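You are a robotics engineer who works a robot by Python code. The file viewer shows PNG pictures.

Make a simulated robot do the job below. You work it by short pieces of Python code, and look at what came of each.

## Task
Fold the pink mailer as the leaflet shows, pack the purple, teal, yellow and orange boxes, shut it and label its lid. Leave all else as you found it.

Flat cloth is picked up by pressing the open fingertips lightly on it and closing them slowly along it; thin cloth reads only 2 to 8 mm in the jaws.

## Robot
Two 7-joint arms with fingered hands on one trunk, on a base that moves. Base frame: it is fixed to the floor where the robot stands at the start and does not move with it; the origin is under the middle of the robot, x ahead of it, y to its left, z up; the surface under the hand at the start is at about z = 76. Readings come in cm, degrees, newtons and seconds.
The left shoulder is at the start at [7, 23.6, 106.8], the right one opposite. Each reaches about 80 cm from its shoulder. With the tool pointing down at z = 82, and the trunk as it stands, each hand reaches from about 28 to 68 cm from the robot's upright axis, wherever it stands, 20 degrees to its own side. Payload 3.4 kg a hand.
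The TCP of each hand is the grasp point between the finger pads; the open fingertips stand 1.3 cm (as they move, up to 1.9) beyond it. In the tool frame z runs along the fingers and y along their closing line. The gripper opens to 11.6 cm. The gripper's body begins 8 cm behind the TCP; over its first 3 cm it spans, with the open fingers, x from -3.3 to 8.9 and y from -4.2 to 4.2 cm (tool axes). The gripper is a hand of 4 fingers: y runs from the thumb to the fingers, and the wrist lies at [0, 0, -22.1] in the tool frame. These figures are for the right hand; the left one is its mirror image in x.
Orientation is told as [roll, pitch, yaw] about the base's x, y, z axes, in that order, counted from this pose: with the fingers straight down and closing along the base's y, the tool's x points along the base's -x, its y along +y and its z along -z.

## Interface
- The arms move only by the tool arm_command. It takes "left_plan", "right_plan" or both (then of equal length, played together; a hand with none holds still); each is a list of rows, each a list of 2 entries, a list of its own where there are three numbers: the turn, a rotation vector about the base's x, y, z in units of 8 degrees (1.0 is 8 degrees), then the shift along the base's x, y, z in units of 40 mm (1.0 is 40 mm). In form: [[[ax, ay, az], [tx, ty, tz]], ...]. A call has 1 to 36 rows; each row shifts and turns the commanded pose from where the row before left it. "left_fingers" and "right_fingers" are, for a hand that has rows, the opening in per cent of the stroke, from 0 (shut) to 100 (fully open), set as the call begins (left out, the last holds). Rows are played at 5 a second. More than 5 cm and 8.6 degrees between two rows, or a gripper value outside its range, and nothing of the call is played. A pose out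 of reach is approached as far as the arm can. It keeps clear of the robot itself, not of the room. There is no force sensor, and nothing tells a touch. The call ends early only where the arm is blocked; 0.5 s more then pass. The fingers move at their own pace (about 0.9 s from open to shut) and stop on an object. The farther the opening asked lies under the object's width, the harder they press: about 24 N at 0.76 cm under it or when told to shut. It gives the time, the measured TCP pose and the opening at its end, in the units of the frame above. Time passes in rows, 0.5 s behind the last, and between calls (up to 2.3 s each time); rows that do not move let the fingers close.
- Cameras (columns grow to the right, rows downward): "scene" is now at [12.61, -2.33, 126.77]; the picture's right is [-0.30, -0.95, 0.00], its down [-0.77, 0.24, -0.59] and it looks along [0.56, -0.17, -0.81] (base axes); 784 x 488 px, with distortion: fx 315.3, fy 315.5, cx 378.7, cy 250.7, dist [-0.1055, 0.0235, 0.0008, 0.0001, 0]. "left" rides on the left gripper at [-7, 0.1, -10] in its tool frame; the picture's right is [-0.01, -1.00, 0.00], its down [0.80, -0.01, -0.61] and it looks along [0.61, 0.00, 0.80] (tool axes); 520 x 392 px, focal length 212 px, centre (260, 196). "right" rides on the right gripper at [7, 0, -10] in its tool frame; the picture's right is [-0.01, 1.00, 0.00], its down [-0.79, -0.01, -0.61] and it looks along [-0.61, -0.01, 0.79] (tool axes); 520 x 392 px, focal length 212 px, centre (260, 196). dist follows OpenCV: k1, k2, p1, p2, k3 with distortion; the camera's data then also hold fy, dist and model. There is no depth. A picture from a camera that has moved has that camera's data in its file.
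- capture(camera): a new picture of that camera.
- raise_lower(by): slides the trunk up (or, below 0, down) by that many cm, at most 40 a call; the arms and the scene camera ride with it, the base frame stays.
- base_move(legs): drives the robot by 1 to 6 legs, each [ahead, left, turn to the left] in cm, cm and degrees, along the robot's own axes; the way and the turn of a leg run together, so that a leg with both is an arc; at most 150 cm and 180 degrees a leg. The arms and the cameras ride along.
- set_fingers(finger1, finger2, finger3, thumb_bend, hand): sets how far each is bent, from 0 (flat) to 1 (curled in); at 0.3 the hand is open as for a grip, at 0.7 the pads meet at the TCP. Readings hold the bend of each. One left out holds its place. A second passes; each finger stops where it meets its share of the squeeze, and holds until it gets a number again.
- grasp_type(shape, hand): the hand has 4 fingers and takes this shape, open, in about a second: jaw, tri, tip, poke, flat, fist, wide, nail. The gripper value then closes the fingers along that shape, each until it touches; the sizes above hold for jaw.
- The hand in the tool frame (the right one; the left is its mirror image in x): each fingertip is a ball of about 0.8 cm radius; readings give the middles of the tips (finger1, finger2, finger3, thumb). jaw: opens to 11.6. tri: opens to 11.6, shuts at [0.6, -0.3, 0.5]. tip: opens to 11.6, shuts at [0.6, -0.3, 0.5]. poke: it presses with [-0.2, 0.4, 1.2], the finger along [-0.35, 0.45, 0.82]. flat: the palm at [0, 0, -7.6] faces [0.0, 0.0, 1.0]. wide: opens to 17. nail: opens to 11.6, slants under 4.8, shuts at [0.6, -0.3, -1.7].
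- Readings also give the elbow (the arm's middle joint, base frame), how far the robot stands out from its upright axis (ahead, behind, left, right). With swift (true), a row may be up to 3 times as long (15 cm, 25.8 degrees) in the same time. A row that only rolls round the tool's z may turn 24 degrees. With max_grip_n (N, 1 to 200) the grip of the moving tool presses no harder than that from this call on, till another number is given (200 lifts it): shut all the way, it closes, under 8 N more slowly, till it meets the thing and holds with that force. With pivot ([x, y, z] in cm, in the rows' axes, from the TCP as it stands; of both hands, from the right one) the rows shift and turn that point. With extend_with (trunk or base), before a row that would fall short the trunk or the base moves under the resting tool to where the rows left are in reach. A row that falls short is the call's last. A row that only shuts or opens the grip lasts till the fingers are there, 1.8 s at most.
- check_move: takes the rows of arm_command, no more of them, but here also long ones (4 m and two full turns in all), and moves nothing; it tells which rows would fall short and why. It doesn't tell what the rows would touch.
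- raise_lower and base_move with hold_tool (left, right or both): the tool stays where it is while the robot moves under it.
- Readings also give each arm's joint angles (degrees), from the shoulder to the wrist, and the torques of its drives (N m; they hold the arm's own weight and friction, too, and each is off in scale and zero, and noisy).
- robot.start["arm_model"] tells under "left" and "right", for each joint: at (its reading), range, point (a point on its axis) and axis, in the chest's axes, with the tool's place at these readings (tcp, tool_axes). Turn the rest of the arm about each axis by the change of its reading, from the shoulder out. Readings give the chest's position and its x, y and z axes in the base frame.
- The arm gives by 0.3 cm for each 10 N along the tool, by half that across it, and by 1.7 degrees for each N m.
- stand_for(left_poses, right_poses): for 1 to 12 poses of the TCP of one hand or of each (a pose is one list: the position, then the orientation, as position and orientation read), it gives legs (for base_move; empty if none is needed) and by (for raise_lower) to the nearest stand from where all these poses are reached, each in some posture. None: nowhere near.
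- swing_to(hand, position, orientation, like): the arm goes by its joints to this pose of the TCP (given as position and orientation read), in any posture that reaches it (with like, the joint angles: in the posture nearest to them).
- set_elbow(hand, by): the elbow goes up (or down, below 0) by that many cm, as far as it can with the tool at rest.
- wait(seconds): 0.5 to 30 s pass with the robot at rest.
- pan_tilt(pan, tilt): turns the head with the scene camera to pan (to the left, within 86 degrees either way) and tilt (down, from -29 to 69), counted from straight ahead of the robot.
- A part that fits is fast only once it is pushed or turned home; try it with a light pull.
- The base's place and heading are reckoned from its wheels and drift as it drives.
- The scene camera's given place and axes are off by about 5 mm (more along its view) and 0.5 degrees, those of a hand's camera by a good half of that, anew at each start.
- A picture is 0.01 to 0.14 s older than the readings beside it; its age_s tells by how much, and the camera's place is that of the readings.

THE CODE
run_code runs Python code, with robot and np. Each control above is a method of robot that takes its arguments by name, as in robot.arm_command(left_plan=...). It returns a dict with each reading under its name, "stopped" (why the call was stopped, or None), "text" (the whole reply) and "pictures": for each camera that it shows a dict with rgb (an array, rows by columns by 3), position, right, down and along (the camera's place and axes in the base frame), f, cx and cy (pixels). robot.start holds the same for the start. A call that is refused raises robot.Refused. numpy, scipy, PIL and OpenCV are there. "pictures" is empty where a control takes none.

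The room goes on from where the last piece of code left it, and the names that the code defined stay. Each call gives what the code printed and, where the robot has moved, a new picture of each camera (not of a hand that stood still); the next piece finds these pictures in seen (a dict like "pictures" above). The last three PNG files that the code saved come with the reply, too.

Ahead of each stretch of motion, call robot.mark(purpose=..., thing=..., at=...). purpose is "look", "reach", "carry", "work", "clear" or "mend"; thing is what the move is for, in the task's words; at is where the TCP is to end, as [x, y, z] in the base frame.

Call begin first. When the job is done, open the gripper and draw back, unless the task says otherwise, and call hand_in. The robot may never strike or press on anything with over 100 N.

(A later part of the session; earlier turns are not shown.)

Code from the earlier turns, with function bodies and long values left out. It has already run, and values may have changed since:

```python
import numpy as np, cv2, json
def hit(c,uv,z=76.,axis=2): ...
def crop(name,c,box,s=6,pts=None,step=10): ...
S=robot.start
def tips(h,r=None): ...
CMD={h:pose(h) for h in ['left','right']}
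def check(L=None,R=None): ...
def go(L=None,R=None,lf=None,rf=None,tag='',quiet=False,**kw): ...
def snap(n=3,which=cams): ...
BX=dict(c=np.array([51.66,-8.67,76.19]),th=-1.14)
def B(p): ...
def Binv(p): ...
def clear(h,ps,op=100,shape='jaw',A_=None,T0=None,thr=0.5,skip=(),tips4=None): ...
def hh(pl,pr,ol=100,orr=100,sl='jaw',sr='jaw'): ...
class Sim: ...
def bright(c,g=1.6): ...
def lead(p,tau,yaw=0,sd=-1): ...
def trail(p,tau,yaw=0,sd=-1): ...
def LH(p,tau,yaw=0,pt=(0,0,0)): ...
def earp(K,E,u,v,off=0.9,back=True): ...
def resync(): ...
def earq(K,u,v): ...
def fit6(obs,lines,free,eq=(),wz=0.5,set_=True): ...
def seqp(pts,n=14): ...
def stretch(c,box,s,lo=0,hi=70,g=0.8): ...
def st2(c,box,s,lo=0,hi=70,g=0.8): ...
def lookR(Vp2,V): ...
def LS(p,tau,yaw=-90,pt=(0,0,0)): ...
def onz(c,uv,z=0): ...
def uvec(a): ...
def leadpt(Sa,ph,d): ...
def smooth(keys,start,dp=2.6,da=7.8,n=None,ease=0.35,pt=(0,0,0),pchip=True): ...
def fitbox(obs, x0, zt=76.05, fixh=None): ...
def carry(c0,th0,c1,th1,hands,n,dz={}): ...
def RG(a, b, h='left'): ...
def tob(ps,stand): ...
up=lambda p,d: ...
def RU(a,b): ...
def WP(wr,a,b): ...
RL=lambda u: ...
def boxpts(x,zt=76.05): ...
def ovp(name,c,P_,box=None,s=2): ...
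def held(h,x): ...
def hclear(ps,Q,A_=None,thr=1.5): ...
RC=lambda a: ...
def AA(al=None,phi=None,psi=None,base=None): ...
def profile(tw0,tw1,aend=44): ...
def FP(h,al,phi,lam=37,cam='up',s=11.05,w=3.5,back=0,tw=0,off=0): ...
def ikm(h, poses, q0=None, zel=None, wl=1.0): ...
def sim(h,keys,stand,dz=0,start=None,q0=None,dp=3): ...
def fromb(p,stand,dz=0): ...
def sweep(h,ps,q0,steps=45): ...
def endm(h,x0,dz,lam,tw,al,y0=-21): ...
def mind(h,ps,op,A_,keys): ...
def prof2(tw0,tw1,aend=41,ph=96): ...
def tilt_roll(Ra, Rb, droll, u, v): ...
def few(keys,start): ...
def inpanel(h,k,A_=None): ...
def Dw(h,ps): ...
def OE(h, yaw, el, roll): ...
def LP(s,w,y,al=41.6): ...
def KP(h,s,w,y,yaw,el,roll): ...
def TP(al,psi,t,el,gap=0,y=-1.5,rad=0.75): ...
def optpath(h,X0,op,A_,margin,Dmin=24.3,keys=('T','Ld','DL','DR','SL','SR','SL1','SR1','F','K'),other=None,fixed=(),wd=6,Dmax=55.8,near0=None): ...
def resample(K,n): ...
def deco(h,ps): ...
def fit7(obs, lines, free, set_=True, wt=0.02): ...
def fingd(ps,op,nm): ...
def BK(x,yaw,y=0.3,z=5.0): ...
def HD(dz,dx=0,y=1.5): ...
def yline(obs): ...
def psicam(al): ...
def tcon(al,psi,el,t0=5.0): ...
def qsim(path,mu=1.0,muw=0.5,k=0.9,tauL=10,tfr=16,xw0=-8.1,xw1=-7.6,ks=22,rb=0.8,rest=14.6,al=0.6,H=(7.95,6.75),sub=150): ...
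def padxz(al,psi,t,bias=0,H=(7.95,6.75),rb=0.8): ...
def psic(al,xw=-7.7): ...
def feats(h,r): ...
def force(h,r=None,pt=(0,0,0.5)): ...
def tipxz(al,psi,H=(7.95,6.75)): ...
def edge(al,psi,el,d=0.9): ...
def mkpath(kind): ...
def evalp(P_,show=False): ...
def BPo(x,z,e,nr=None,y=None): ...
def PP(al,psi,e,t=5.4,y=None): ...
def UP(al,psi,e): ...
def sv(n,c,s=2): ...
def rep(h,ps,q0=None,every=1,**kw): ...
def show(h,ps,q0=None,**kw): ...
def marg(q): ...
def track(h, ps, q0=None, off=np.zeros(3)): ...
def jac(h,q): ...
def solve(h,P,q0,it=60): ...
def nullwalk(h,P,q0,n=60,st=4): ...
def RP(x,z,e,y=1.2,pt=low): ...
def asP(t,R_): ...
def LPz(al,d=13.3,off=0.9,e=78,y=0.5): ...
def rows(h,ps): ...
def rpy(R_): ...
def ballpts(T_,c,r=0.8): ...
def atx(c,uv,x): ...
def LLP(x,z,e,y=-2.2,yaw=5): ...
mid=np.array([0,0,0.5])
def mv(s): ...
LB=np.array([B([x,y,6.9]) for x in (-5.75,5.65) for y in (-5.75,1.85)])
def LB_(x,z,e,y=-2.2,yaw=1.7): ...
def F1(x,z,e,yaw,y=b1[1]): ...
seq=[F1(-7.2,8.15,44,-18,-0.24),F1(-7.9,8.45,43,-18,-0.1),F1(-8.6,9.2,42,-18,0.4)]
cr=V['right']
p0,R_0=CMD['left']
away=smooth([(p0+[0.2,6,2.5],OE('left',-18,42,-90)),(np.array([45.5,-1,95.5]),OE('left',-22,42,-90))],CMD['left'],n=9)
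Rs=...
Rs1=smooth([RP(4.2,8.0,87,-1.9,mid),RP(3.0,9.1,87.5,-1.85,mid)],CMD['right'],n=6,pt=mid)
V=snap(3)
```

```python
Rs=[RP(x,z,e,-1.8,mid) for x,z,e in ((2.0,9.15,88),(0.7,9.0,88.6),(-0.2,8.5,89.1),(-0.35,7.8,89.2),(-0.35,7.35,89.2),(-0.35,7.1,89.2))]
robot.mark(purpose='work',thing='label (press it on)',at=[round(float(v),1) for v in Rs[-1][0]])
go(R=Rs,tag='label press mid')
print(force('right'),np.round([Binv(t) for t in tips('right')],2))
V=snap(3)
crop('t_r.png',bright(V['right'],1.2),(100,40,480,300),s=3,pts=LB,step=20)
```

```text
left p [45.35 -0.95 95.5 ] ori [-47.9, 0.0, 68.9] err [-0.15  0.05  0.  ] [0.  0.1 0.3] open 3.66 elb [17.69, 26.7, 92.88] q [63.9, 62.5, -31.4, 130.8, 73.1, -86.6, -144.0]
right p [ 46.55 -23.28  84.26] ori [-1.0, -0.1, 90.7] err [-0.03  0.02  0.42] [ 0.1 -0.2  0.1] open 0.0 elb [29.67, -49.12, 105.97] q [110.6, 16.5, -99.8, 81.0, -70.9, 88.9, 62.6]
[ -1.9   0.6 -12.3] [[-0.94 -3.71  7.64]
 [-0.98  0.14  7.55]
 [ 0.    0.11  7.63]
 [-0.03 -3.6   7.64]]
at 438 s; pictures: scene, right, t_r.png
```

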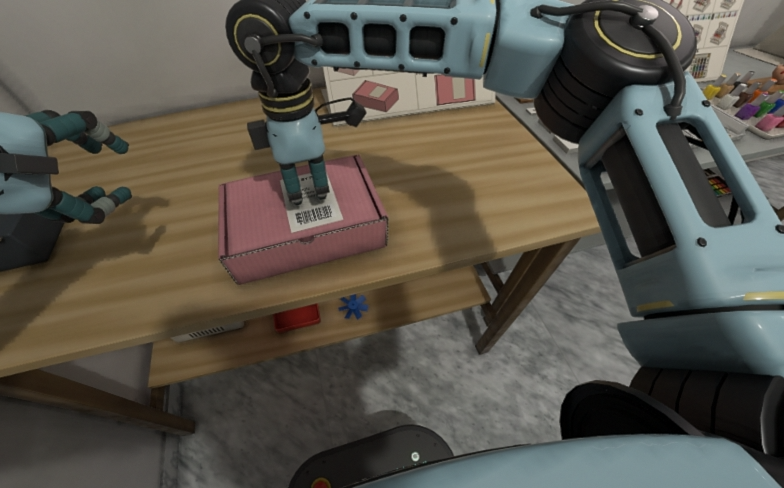

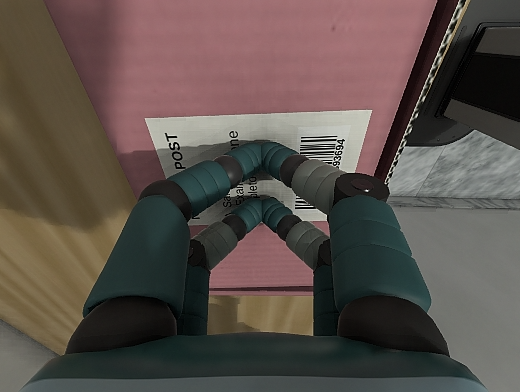

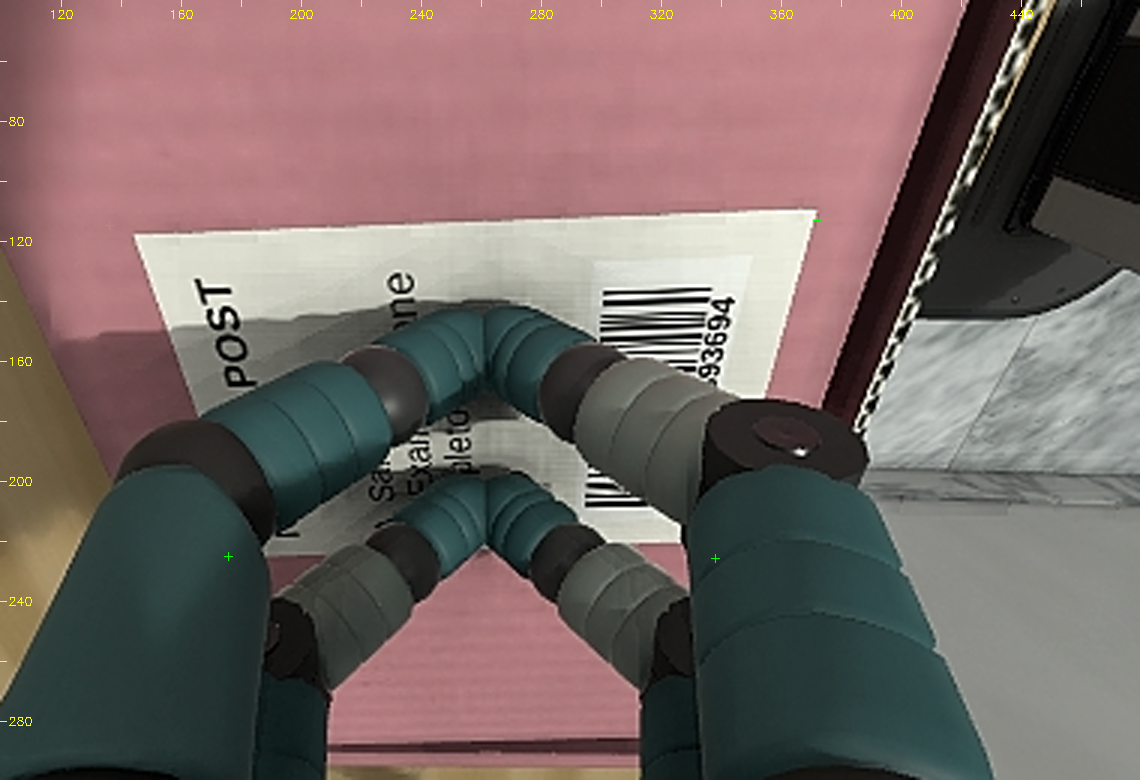

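```python
Rs=[RP(-0.35,z,89.2,-1.8,mid) for z in (7.2,7.2,7.15,6.95,6.75,6.7)]
robot.mark(purpose='work',thing='label (smooth it on)',at=[round(float(v),1) for v in Rs[-1][0]])
go(R=Rs,rf=66,tag='label smooth')
print(force('right'),np.round([Binv(t) for t in tips('right')],2),S['right_bend'])
V=snap(3)
crop('t_r.png',bright(V['right'],1.2),(100,40,480,300),s=3,pts=LB,step=20)
crop('a.png',V['scene'],(205,140,405,295),s=5)
```

```text
left p [45.35 -0.92 95.47] ori [-47.9, 0.0, 68.9] err [-0.15  0.08 -0.03] [0.  0.1 0.3] open 3.66 elb [17.29, 26.49, 92.83] q [63.9, 62.5, -31.4, 130.7, 73.1, -86.5, -144.1]
right p [ 46.66 -23.19  84.27] ori [-2.1, 0.1, 90.5] err [0.08 0.11 0.83] [-0.1 -1.3 -0.1] open 4.73 elb [30.0, -49.24, 105.55] q [110.8, 16.4, -99.9, 81.4, -71.7, 88.4, 63.1]
[ -5.5   0.5 -21.4] [[-2.37 -3.51  7.62]
 [-2.39  0.26  7.6 ]
 [ 3.1   0.16  7.64]
 [ 3.08 -3.55  7.69]] [0.61, 0.61, 0.52, 0.51]
at 440 s; pictures: scene, right, t_r.png, a.png
```

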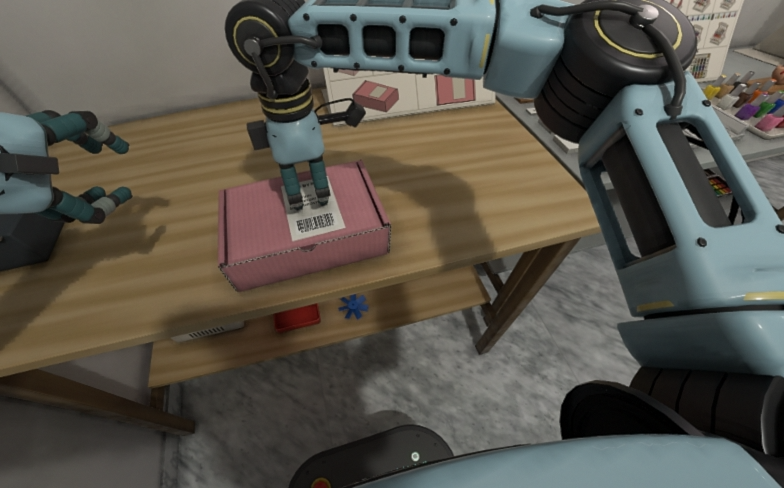

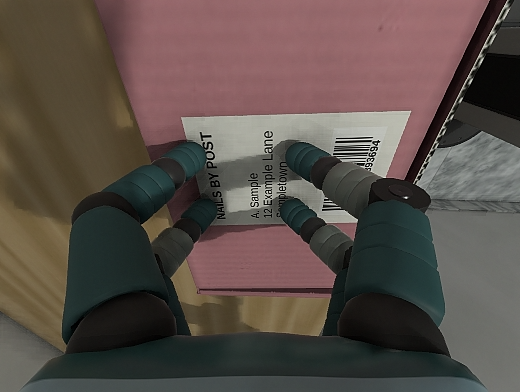

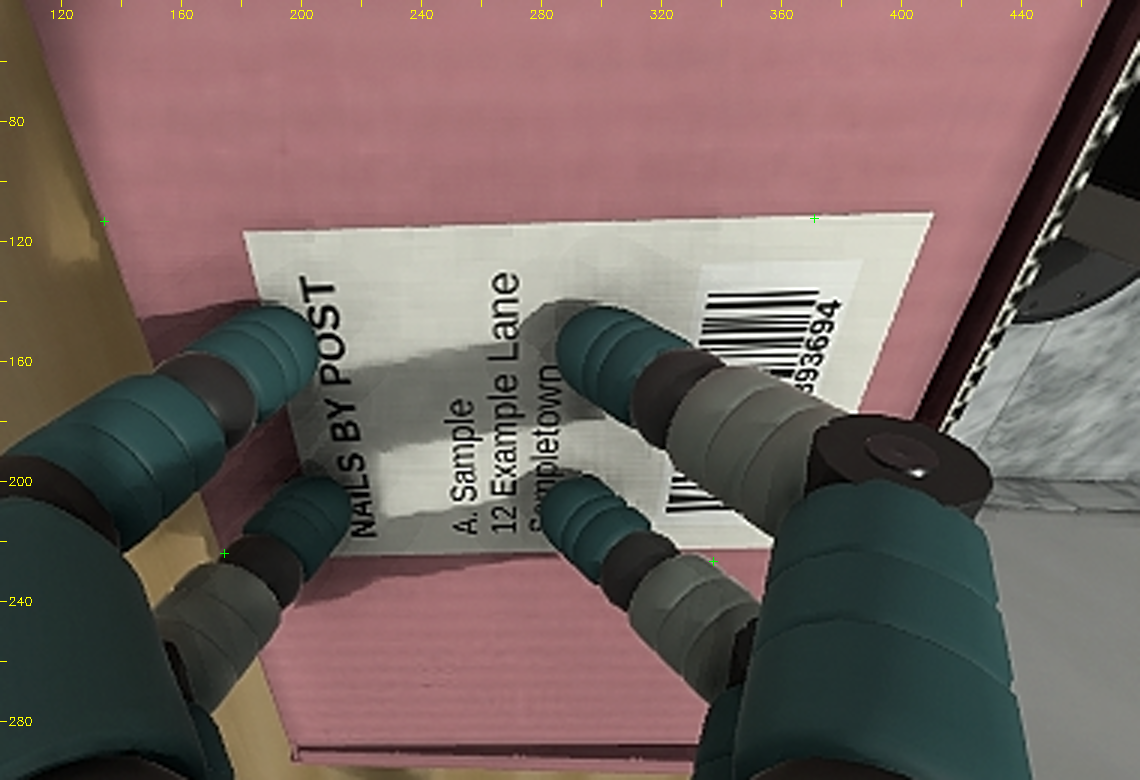

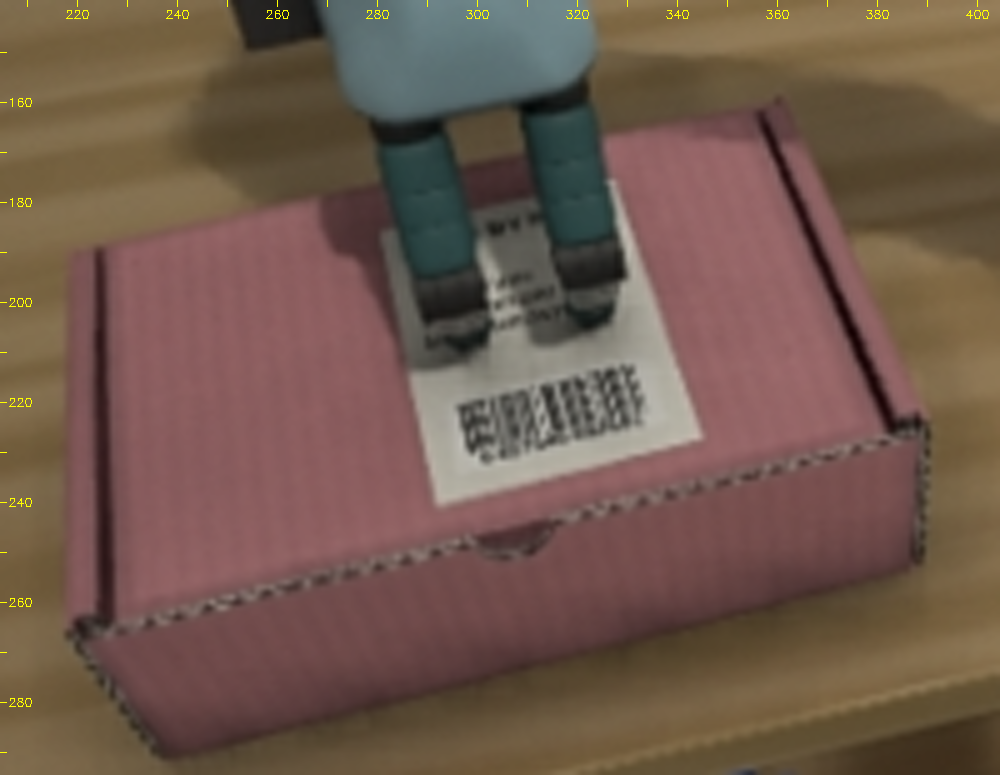

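```python
cr,cs=V['right'],V['scene']
for nm,uv in dict(back1=(111.5,42),back2=(148,150),back3=(196.5,292),front1=(469,42),front2=(403,177),FR=(180.5,116.7),NR=(411,110.2)).items():
    print(nm,np.round(Binv(hit(cr,uv,76.24+6.85)[0]),2))
for nm,uv in (('BL',(219,190.3)),('BR',(360.5,159.3)),('FLt',(217.5,266.5)),('FRt',(390.5,223.5)),('lNL',(291.7,241)),('lNR',(345.5,227)),('lFL',(280.7,186))): print(nm,np.round(Binv(hit(cs,uv,76.24+6.85)[0]),2))
```

```text
back1 [ 5.56 -8.58  6.85]
back2 [ 5.66 -3.78  6.85]
back3 [ 5.93 11.21  6.85]
front1 [-8.75 -8.4   6.85]
front2 [-8.63 -2.16  6.85]
FR [ 3.42 -5.57  6.85]
NR [-7.58 -5.83  6.85]
BL [ 5.92 11.93  6.85]
BR [  6.16 -11.73   6.85]
FLt [-9.33 12.15  6.85]
FRt [ -9.21 -11.86   6.85]
lNL [-8.11  2.04  6.85]
lNR [-7.92 -5.61  6.85]
lFL [3.62 2.17 6.85]
at 440 s; pictures: none, as the robot has not moved
```

```python
newc=B([-1.65,0.0,0]); BX['c']=np.array([newc[0],newc[1],76.24]); BX['th']=BX['th']-0.8
print(BX,np.round([Binv(t) for t in tips('right')],2))
b0=Binv(CMD['right'][0]+CMD['right'][1]@mid); print(b0)
Rs=[RP(x,z,e,-1.8,mid) for x,z,e in ((b0[0]+0.1,7.6,89.2),(b0[0],8.5,89),(0.3,9.0,88.7),(-0.7,8.9,88.4),(-1.1,8.3,88.3),(-1.15,7.6,88.3),(-1.15,7.05,88.3),(-1.15,6.7,88.3),(-1.15,6.7,88.3))]
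check(R=Rs)
robot.mark(purpose='work',thing='label (press its near end on)',at=[round(float(v),1) for v in Rs[-1][0]])
go(R=Rs,rf=42,tag='label press near')
print(force('right'),np.round([Binv(t) for t in tips('right')],2),S['right_bend'])
V=snap(3)
crop('t_r.png',bright(V['right'],1.2),(100,40,480,300),s=3,step=20)
crop('a.png',V['scene'],(205,140,405,300),s=5)
```

```text
{'c': array([ 45.26385511, -21.51271597,  76.24      ]), 'th': np.float64(-0.1673355506208647)} [[-0.67 -3.52  7.62]
 [-0.75  0.25  7.6 ]
 [ 4.75  0.23  7.64]
 [ 4.78 -3.48  7.69]]
[ 1.32500521 -1.78167371  6.7       ]
every row is in reach
right fingertips at the last pose, as now bent (base frame): [[41.8, -25.2, 83.1], [41.9, -21.4, 83.1], [47.5, -21.4, 83.1], [47.5, -25.2, 83.1]]
left p [45.31 -0.93 95.49] ori [-47.9, 0.0, 68.9] err [-0.19  0.07 -0.01] [0.  0.1 0.3] open 3.66 elb [17.28, 26.42, 92.94] q [63.7, 62.5, -31.5, 130.7, 72.9, -86.3, -144.1]
right p [ 43.98 -23.36  84.23] ori [-2.0, 0.1, 89.9] err [-0.11 -0.05  0.79] [-0.1 -0.3  0.1] open 4.85 elb [29.51, -50.26, 106.77] q [112.6, 19.0, -100.6, 88.8, -70.4, 87.1, 68.0]
[  0.2   0.9 -21.4] [[-4.44 -3.83  7.45]
 [-4.56  0.07  7.49]
 [ 1.94  0.    7.71]
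 [ 1.96 -3.63  7.55]] [0.54, 0.54, 0.53, 0.53]
at 442 s; pictures: scene, right, t_r.png, a.png
```

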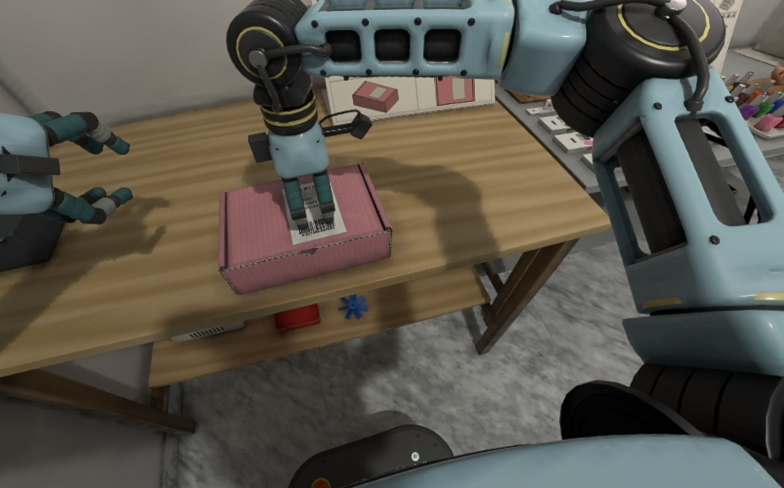

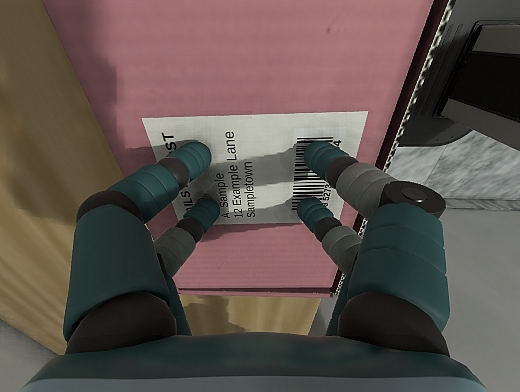

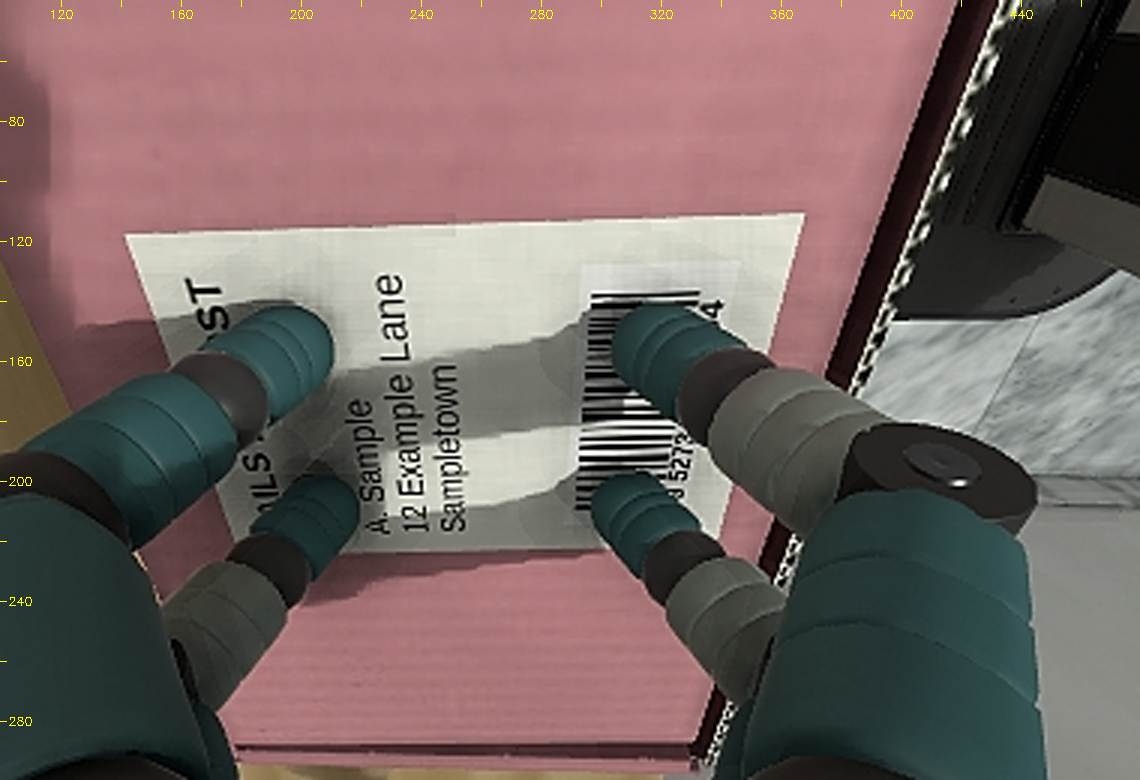

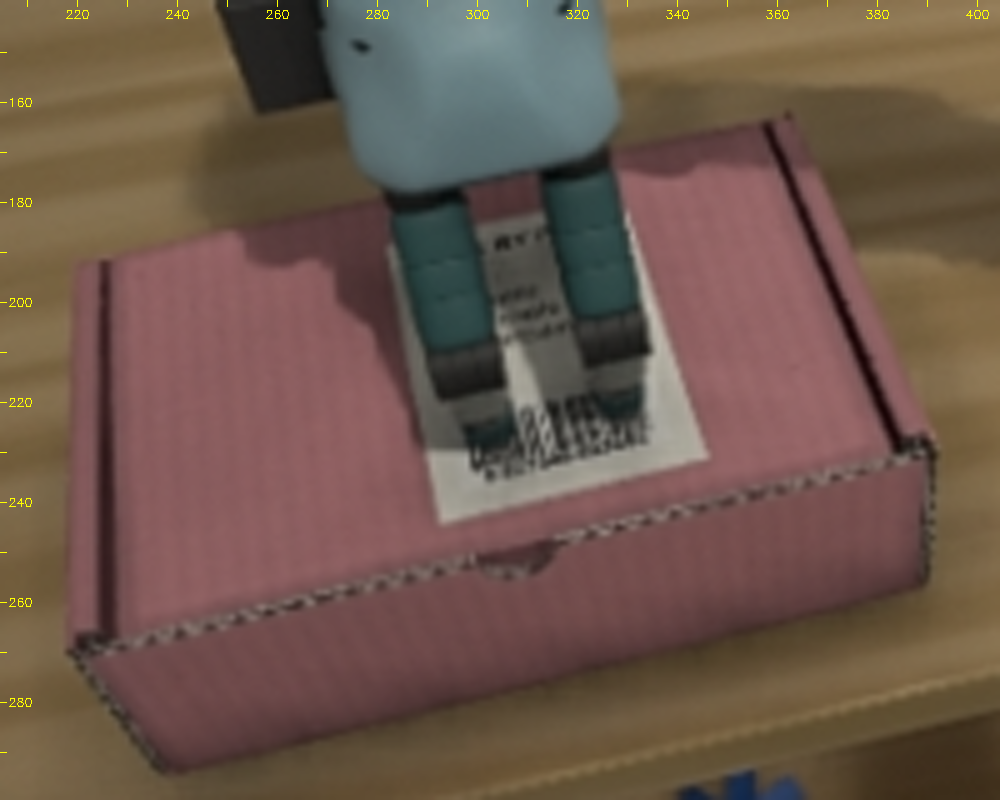

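```python
Rs=[RP(-1.2,z,88.3,y,mid) for z,y in ((7.5,-1.8),(8.6,-1.8),(10.4,-2.0),(12.5,-2.8))]
robot.mark(purpose='clear',thing='label',at=[round(float(v),1) for v in Rs[-1][0]])
go(R=Rs,tag='lift off')
V=snap(3)
sv('t_r.png',bright(V['right'],1.2))
crop('a.png',V['scene'],(205,140,405,300),s=5)
crop('b.png',bright(V['left'],1.2),(150,120,300,300),s=6)
```

```text
left p [45.5  -0.97 95.45] ori [-47.9, 0.0, 68.9] err [ 0.    0.03 -0.05] [0.  0.1 0.3] open 3.66 elb [17.28, 26.42, 92.94] q [63.8, 62.5, -31.4, 130.8, 73.1, -86.5, -144.0]
right p [ 43.98 -24.27  89.2 ] ori [-1.7, 0.1, 90.0] err [-0.06  0.04 -0.04] [-0.1  0.   0.2] open 4.8 elb [28.12, -50.96, 108.46] q [116.6, 19.8, -97.4, 86.1, -67.0, 92.9, 66.0]
at 444 s; pictures: scene, right, t_r.png, a.png, b.png
```

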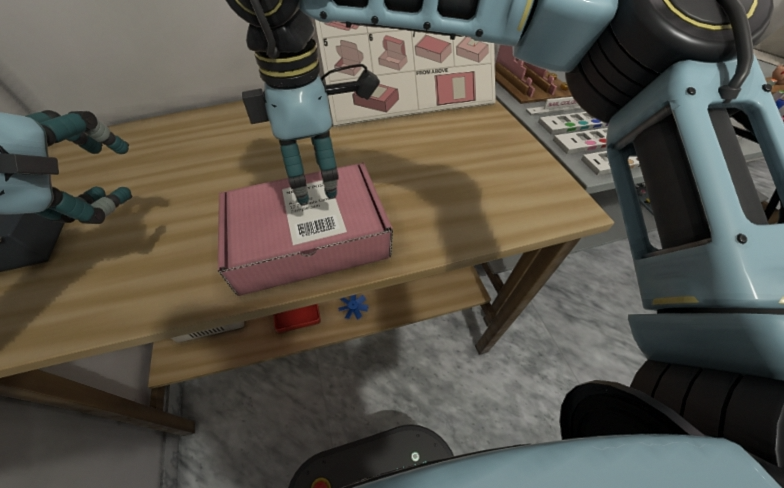

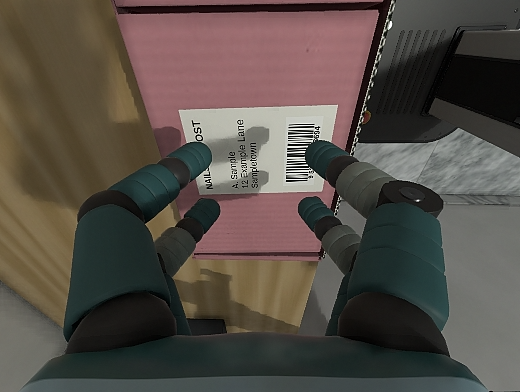

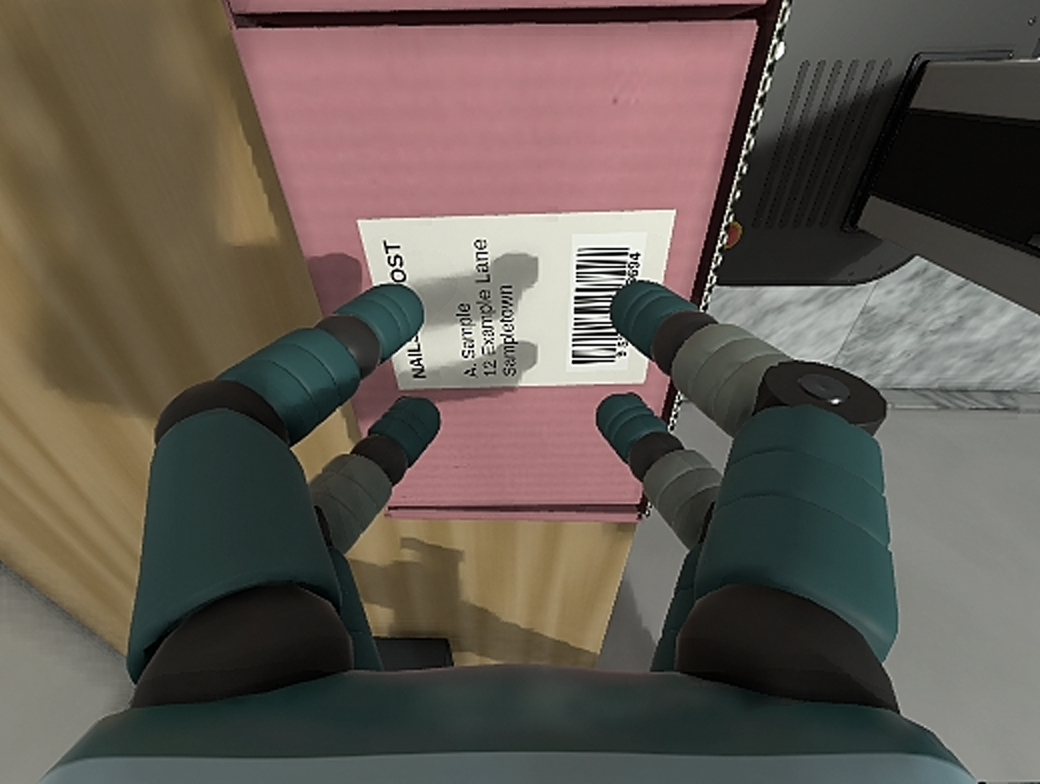

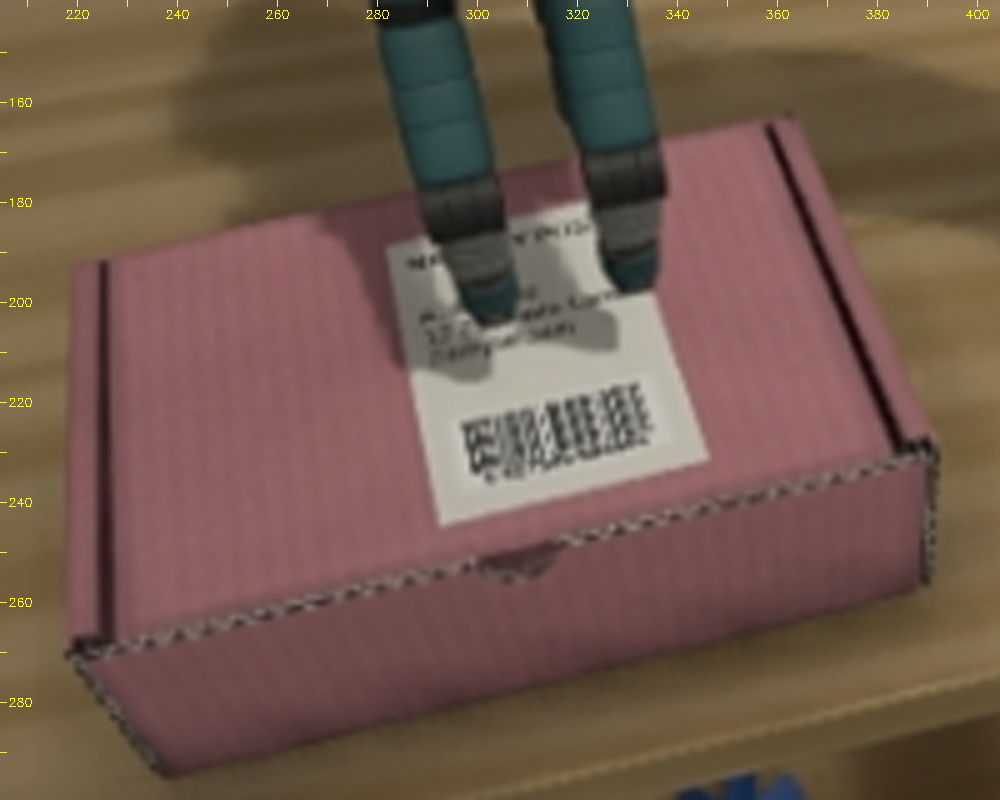

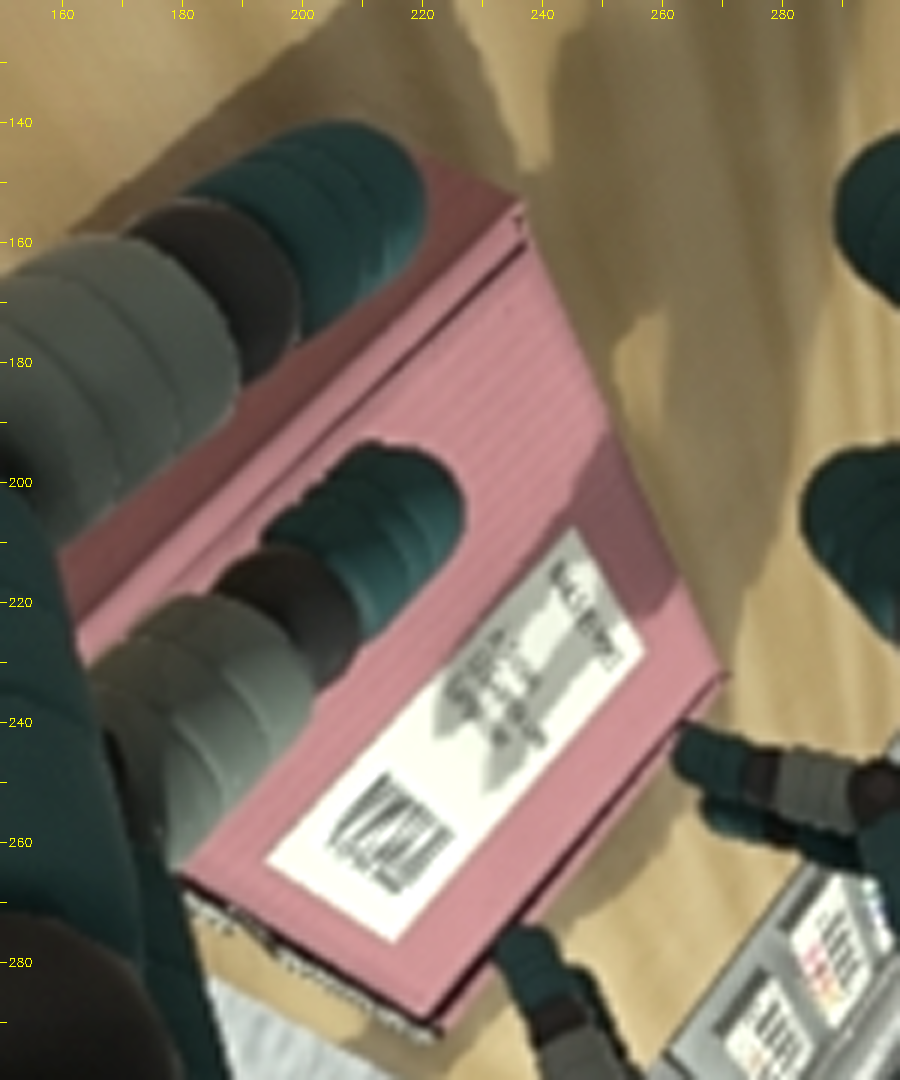

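```python
p0,R_0=CMD['right']
Rs=smooth([(p0+[-0.3,-4,4.5],R_0),(np.array([42.0,-43,97.5]),OE('right',0,80,90))],CMD['right'],dp=3.2)
pl0,Rl0=CMD['left']
Ls=smooth([(pl0+[-0.5,7,3],Rl0)],CMD['left'],n=len(Rs))
check(L=Ls,R=Rs)
robot.mark(purpose='clear',thing='pink mailer',at=[round(float(v),1) for v in Rs[-1][0]])
go(L=Ls,R=Rs,lf=100,rf=100,tag='draw back')
V=snap(3)
sv('a.png',V['scene'])
crop('b.png',V['scene'],(205,140,405,300),s=5)
```

```text
every row is in reach
left fingertips at the last pose, as now bent (base frame): [[44.3, 8.3, 96.1], [42.9, 4.8, 96.3], [46.2, 3.5, 100.1], [47.6, 6.9, 100.2]]
right fingertips at the last pose, as now bent (base frame): [[38.8, -44.9, 96.5], [38.8, -41.1, 96.5], [45.2, -41.1, 97.7], [45.2, -44.9, 97.6]]
left p [45.    6.08 98.5 ] ori [-47.9, 0.0, 68.9] err [0.   0.08 0.  ] [0.  0.1 0.3] open 11.58 elb [12.34, 28.68, 94.83] q [59.8, 74.7, -21.8, 125.1, 85.9, -82.6, -156.0]
right p [ 41.93 -43.1   97.46] ori [-9.9, -0.1, 90.1] err [-0.07 -0.1  -0.04] [0.1 0.1 0.3] open 11.49 elb [19.74, -64.42, 107.83] q [127.3, 53.1, -94.2, 102.9, -69.7, 103.5, 52.1]
at 446 s; pictures: scene, right, left, a.png, b.png
```

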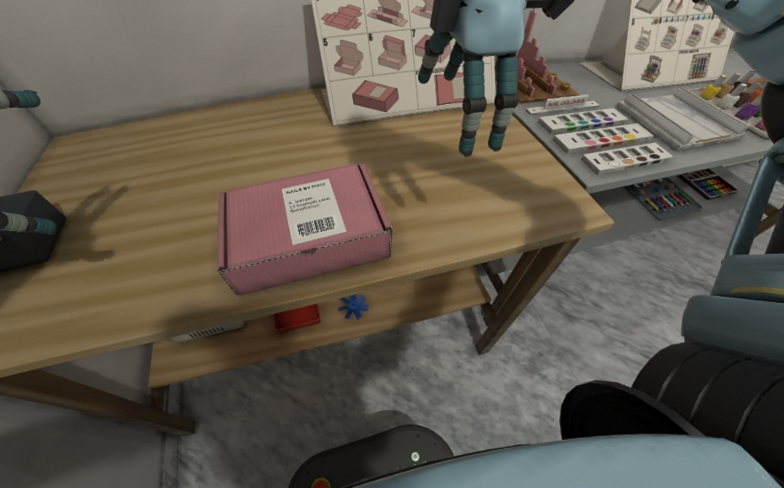

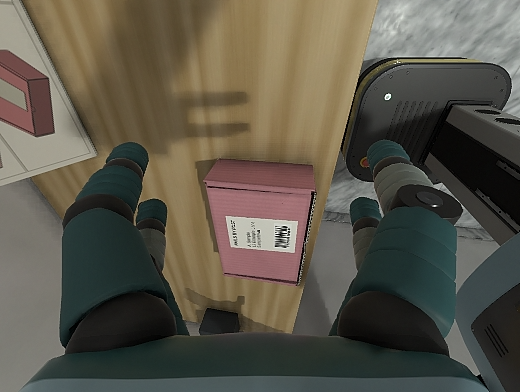

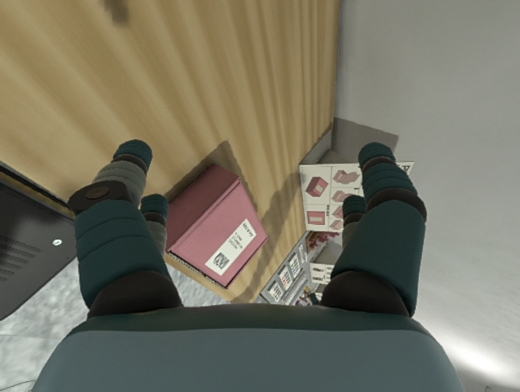

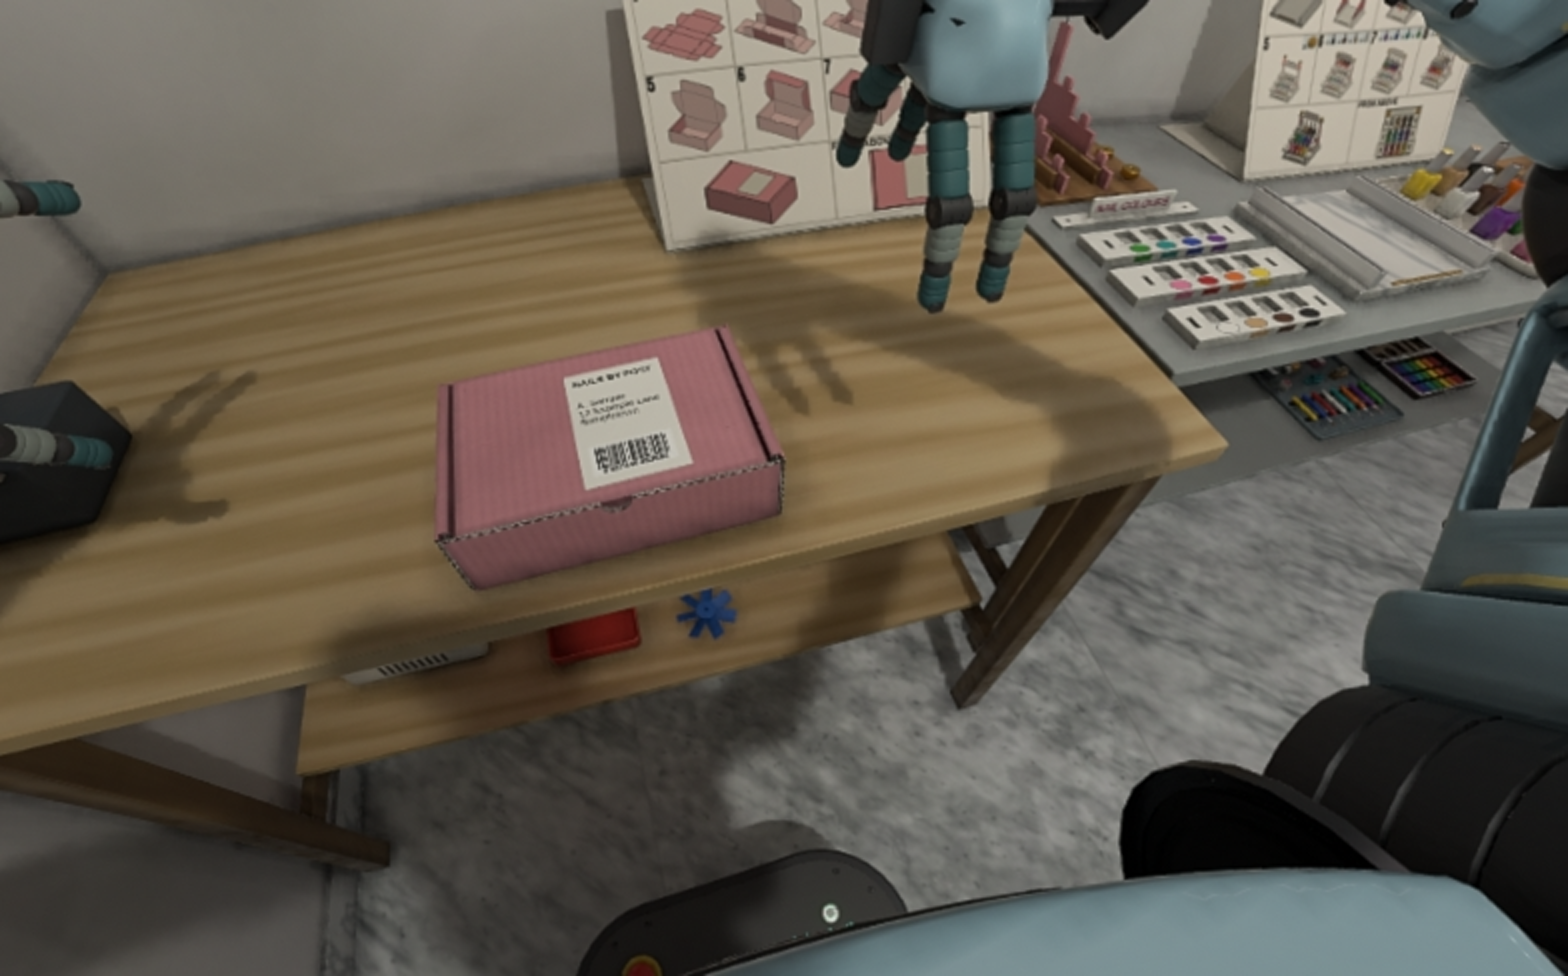

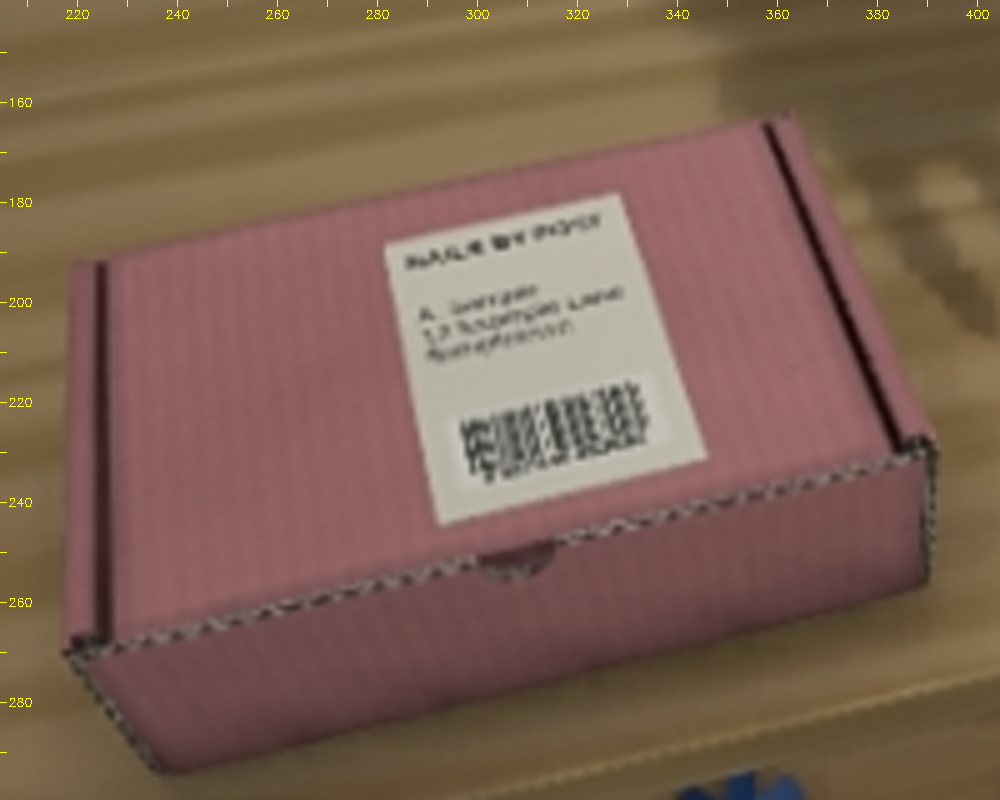

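```python
V2=snap(3); cs=V2['scene']
P={n:hit(cs,uv,83.05)[0] for n,uv in dict(BL=(218.7,192.5),BR=(363,162.3),FL=(217,270.7),FR=(392,228),lFL=(281.5,188.3),lFR=(328.2,178.2),lNL=(292.3,244.8),lNR=(346.2,231)).items()}
c0=np.mean([P[k] for k in('BL','BR','FL','FR')],0); ey=(P['BL']+P['FL']-P['BR']-P['FR']); ey/=np.linalg.norm(ey); ex=np.cross(ey,[0,0,1])
for k,v in P.items(): print(k,np.round([(v-c0)@ex,(v-c0)@ey],2))
print('box centre',np.round(c0,1),'change',np.abs(np.float32(V2['scene']['rgb'])-np.float32(V['scene']['rgb']))[150:300,210:400].mean())
crop('a.png',bright(V2['right'],1.2),(190,145,335,300),s=6)
```

```text
BL [ 7.69 11.89]
BR [  7.65 -11.99]
FL [-7.69 12.06]
FR [ -7.65 -11.96]
lFL [5.38 2.02]
lFR [ 5.43 -5.54]
lNL [-6.43  1.89]
lNR [-6.27 -5.69]
box centre [ 44.6 -21.5  83. ] change 0.4885497
at 446 s; pictures: a.png
```

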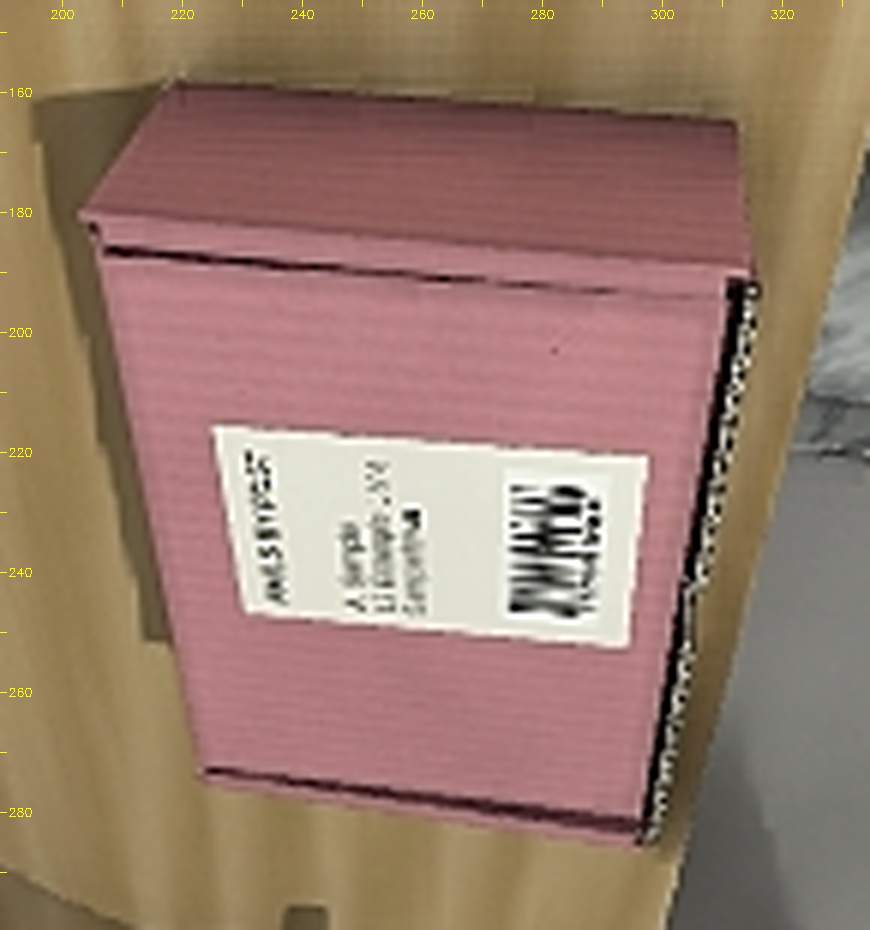

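Request:
hand_in()

```text
Handed in.
```

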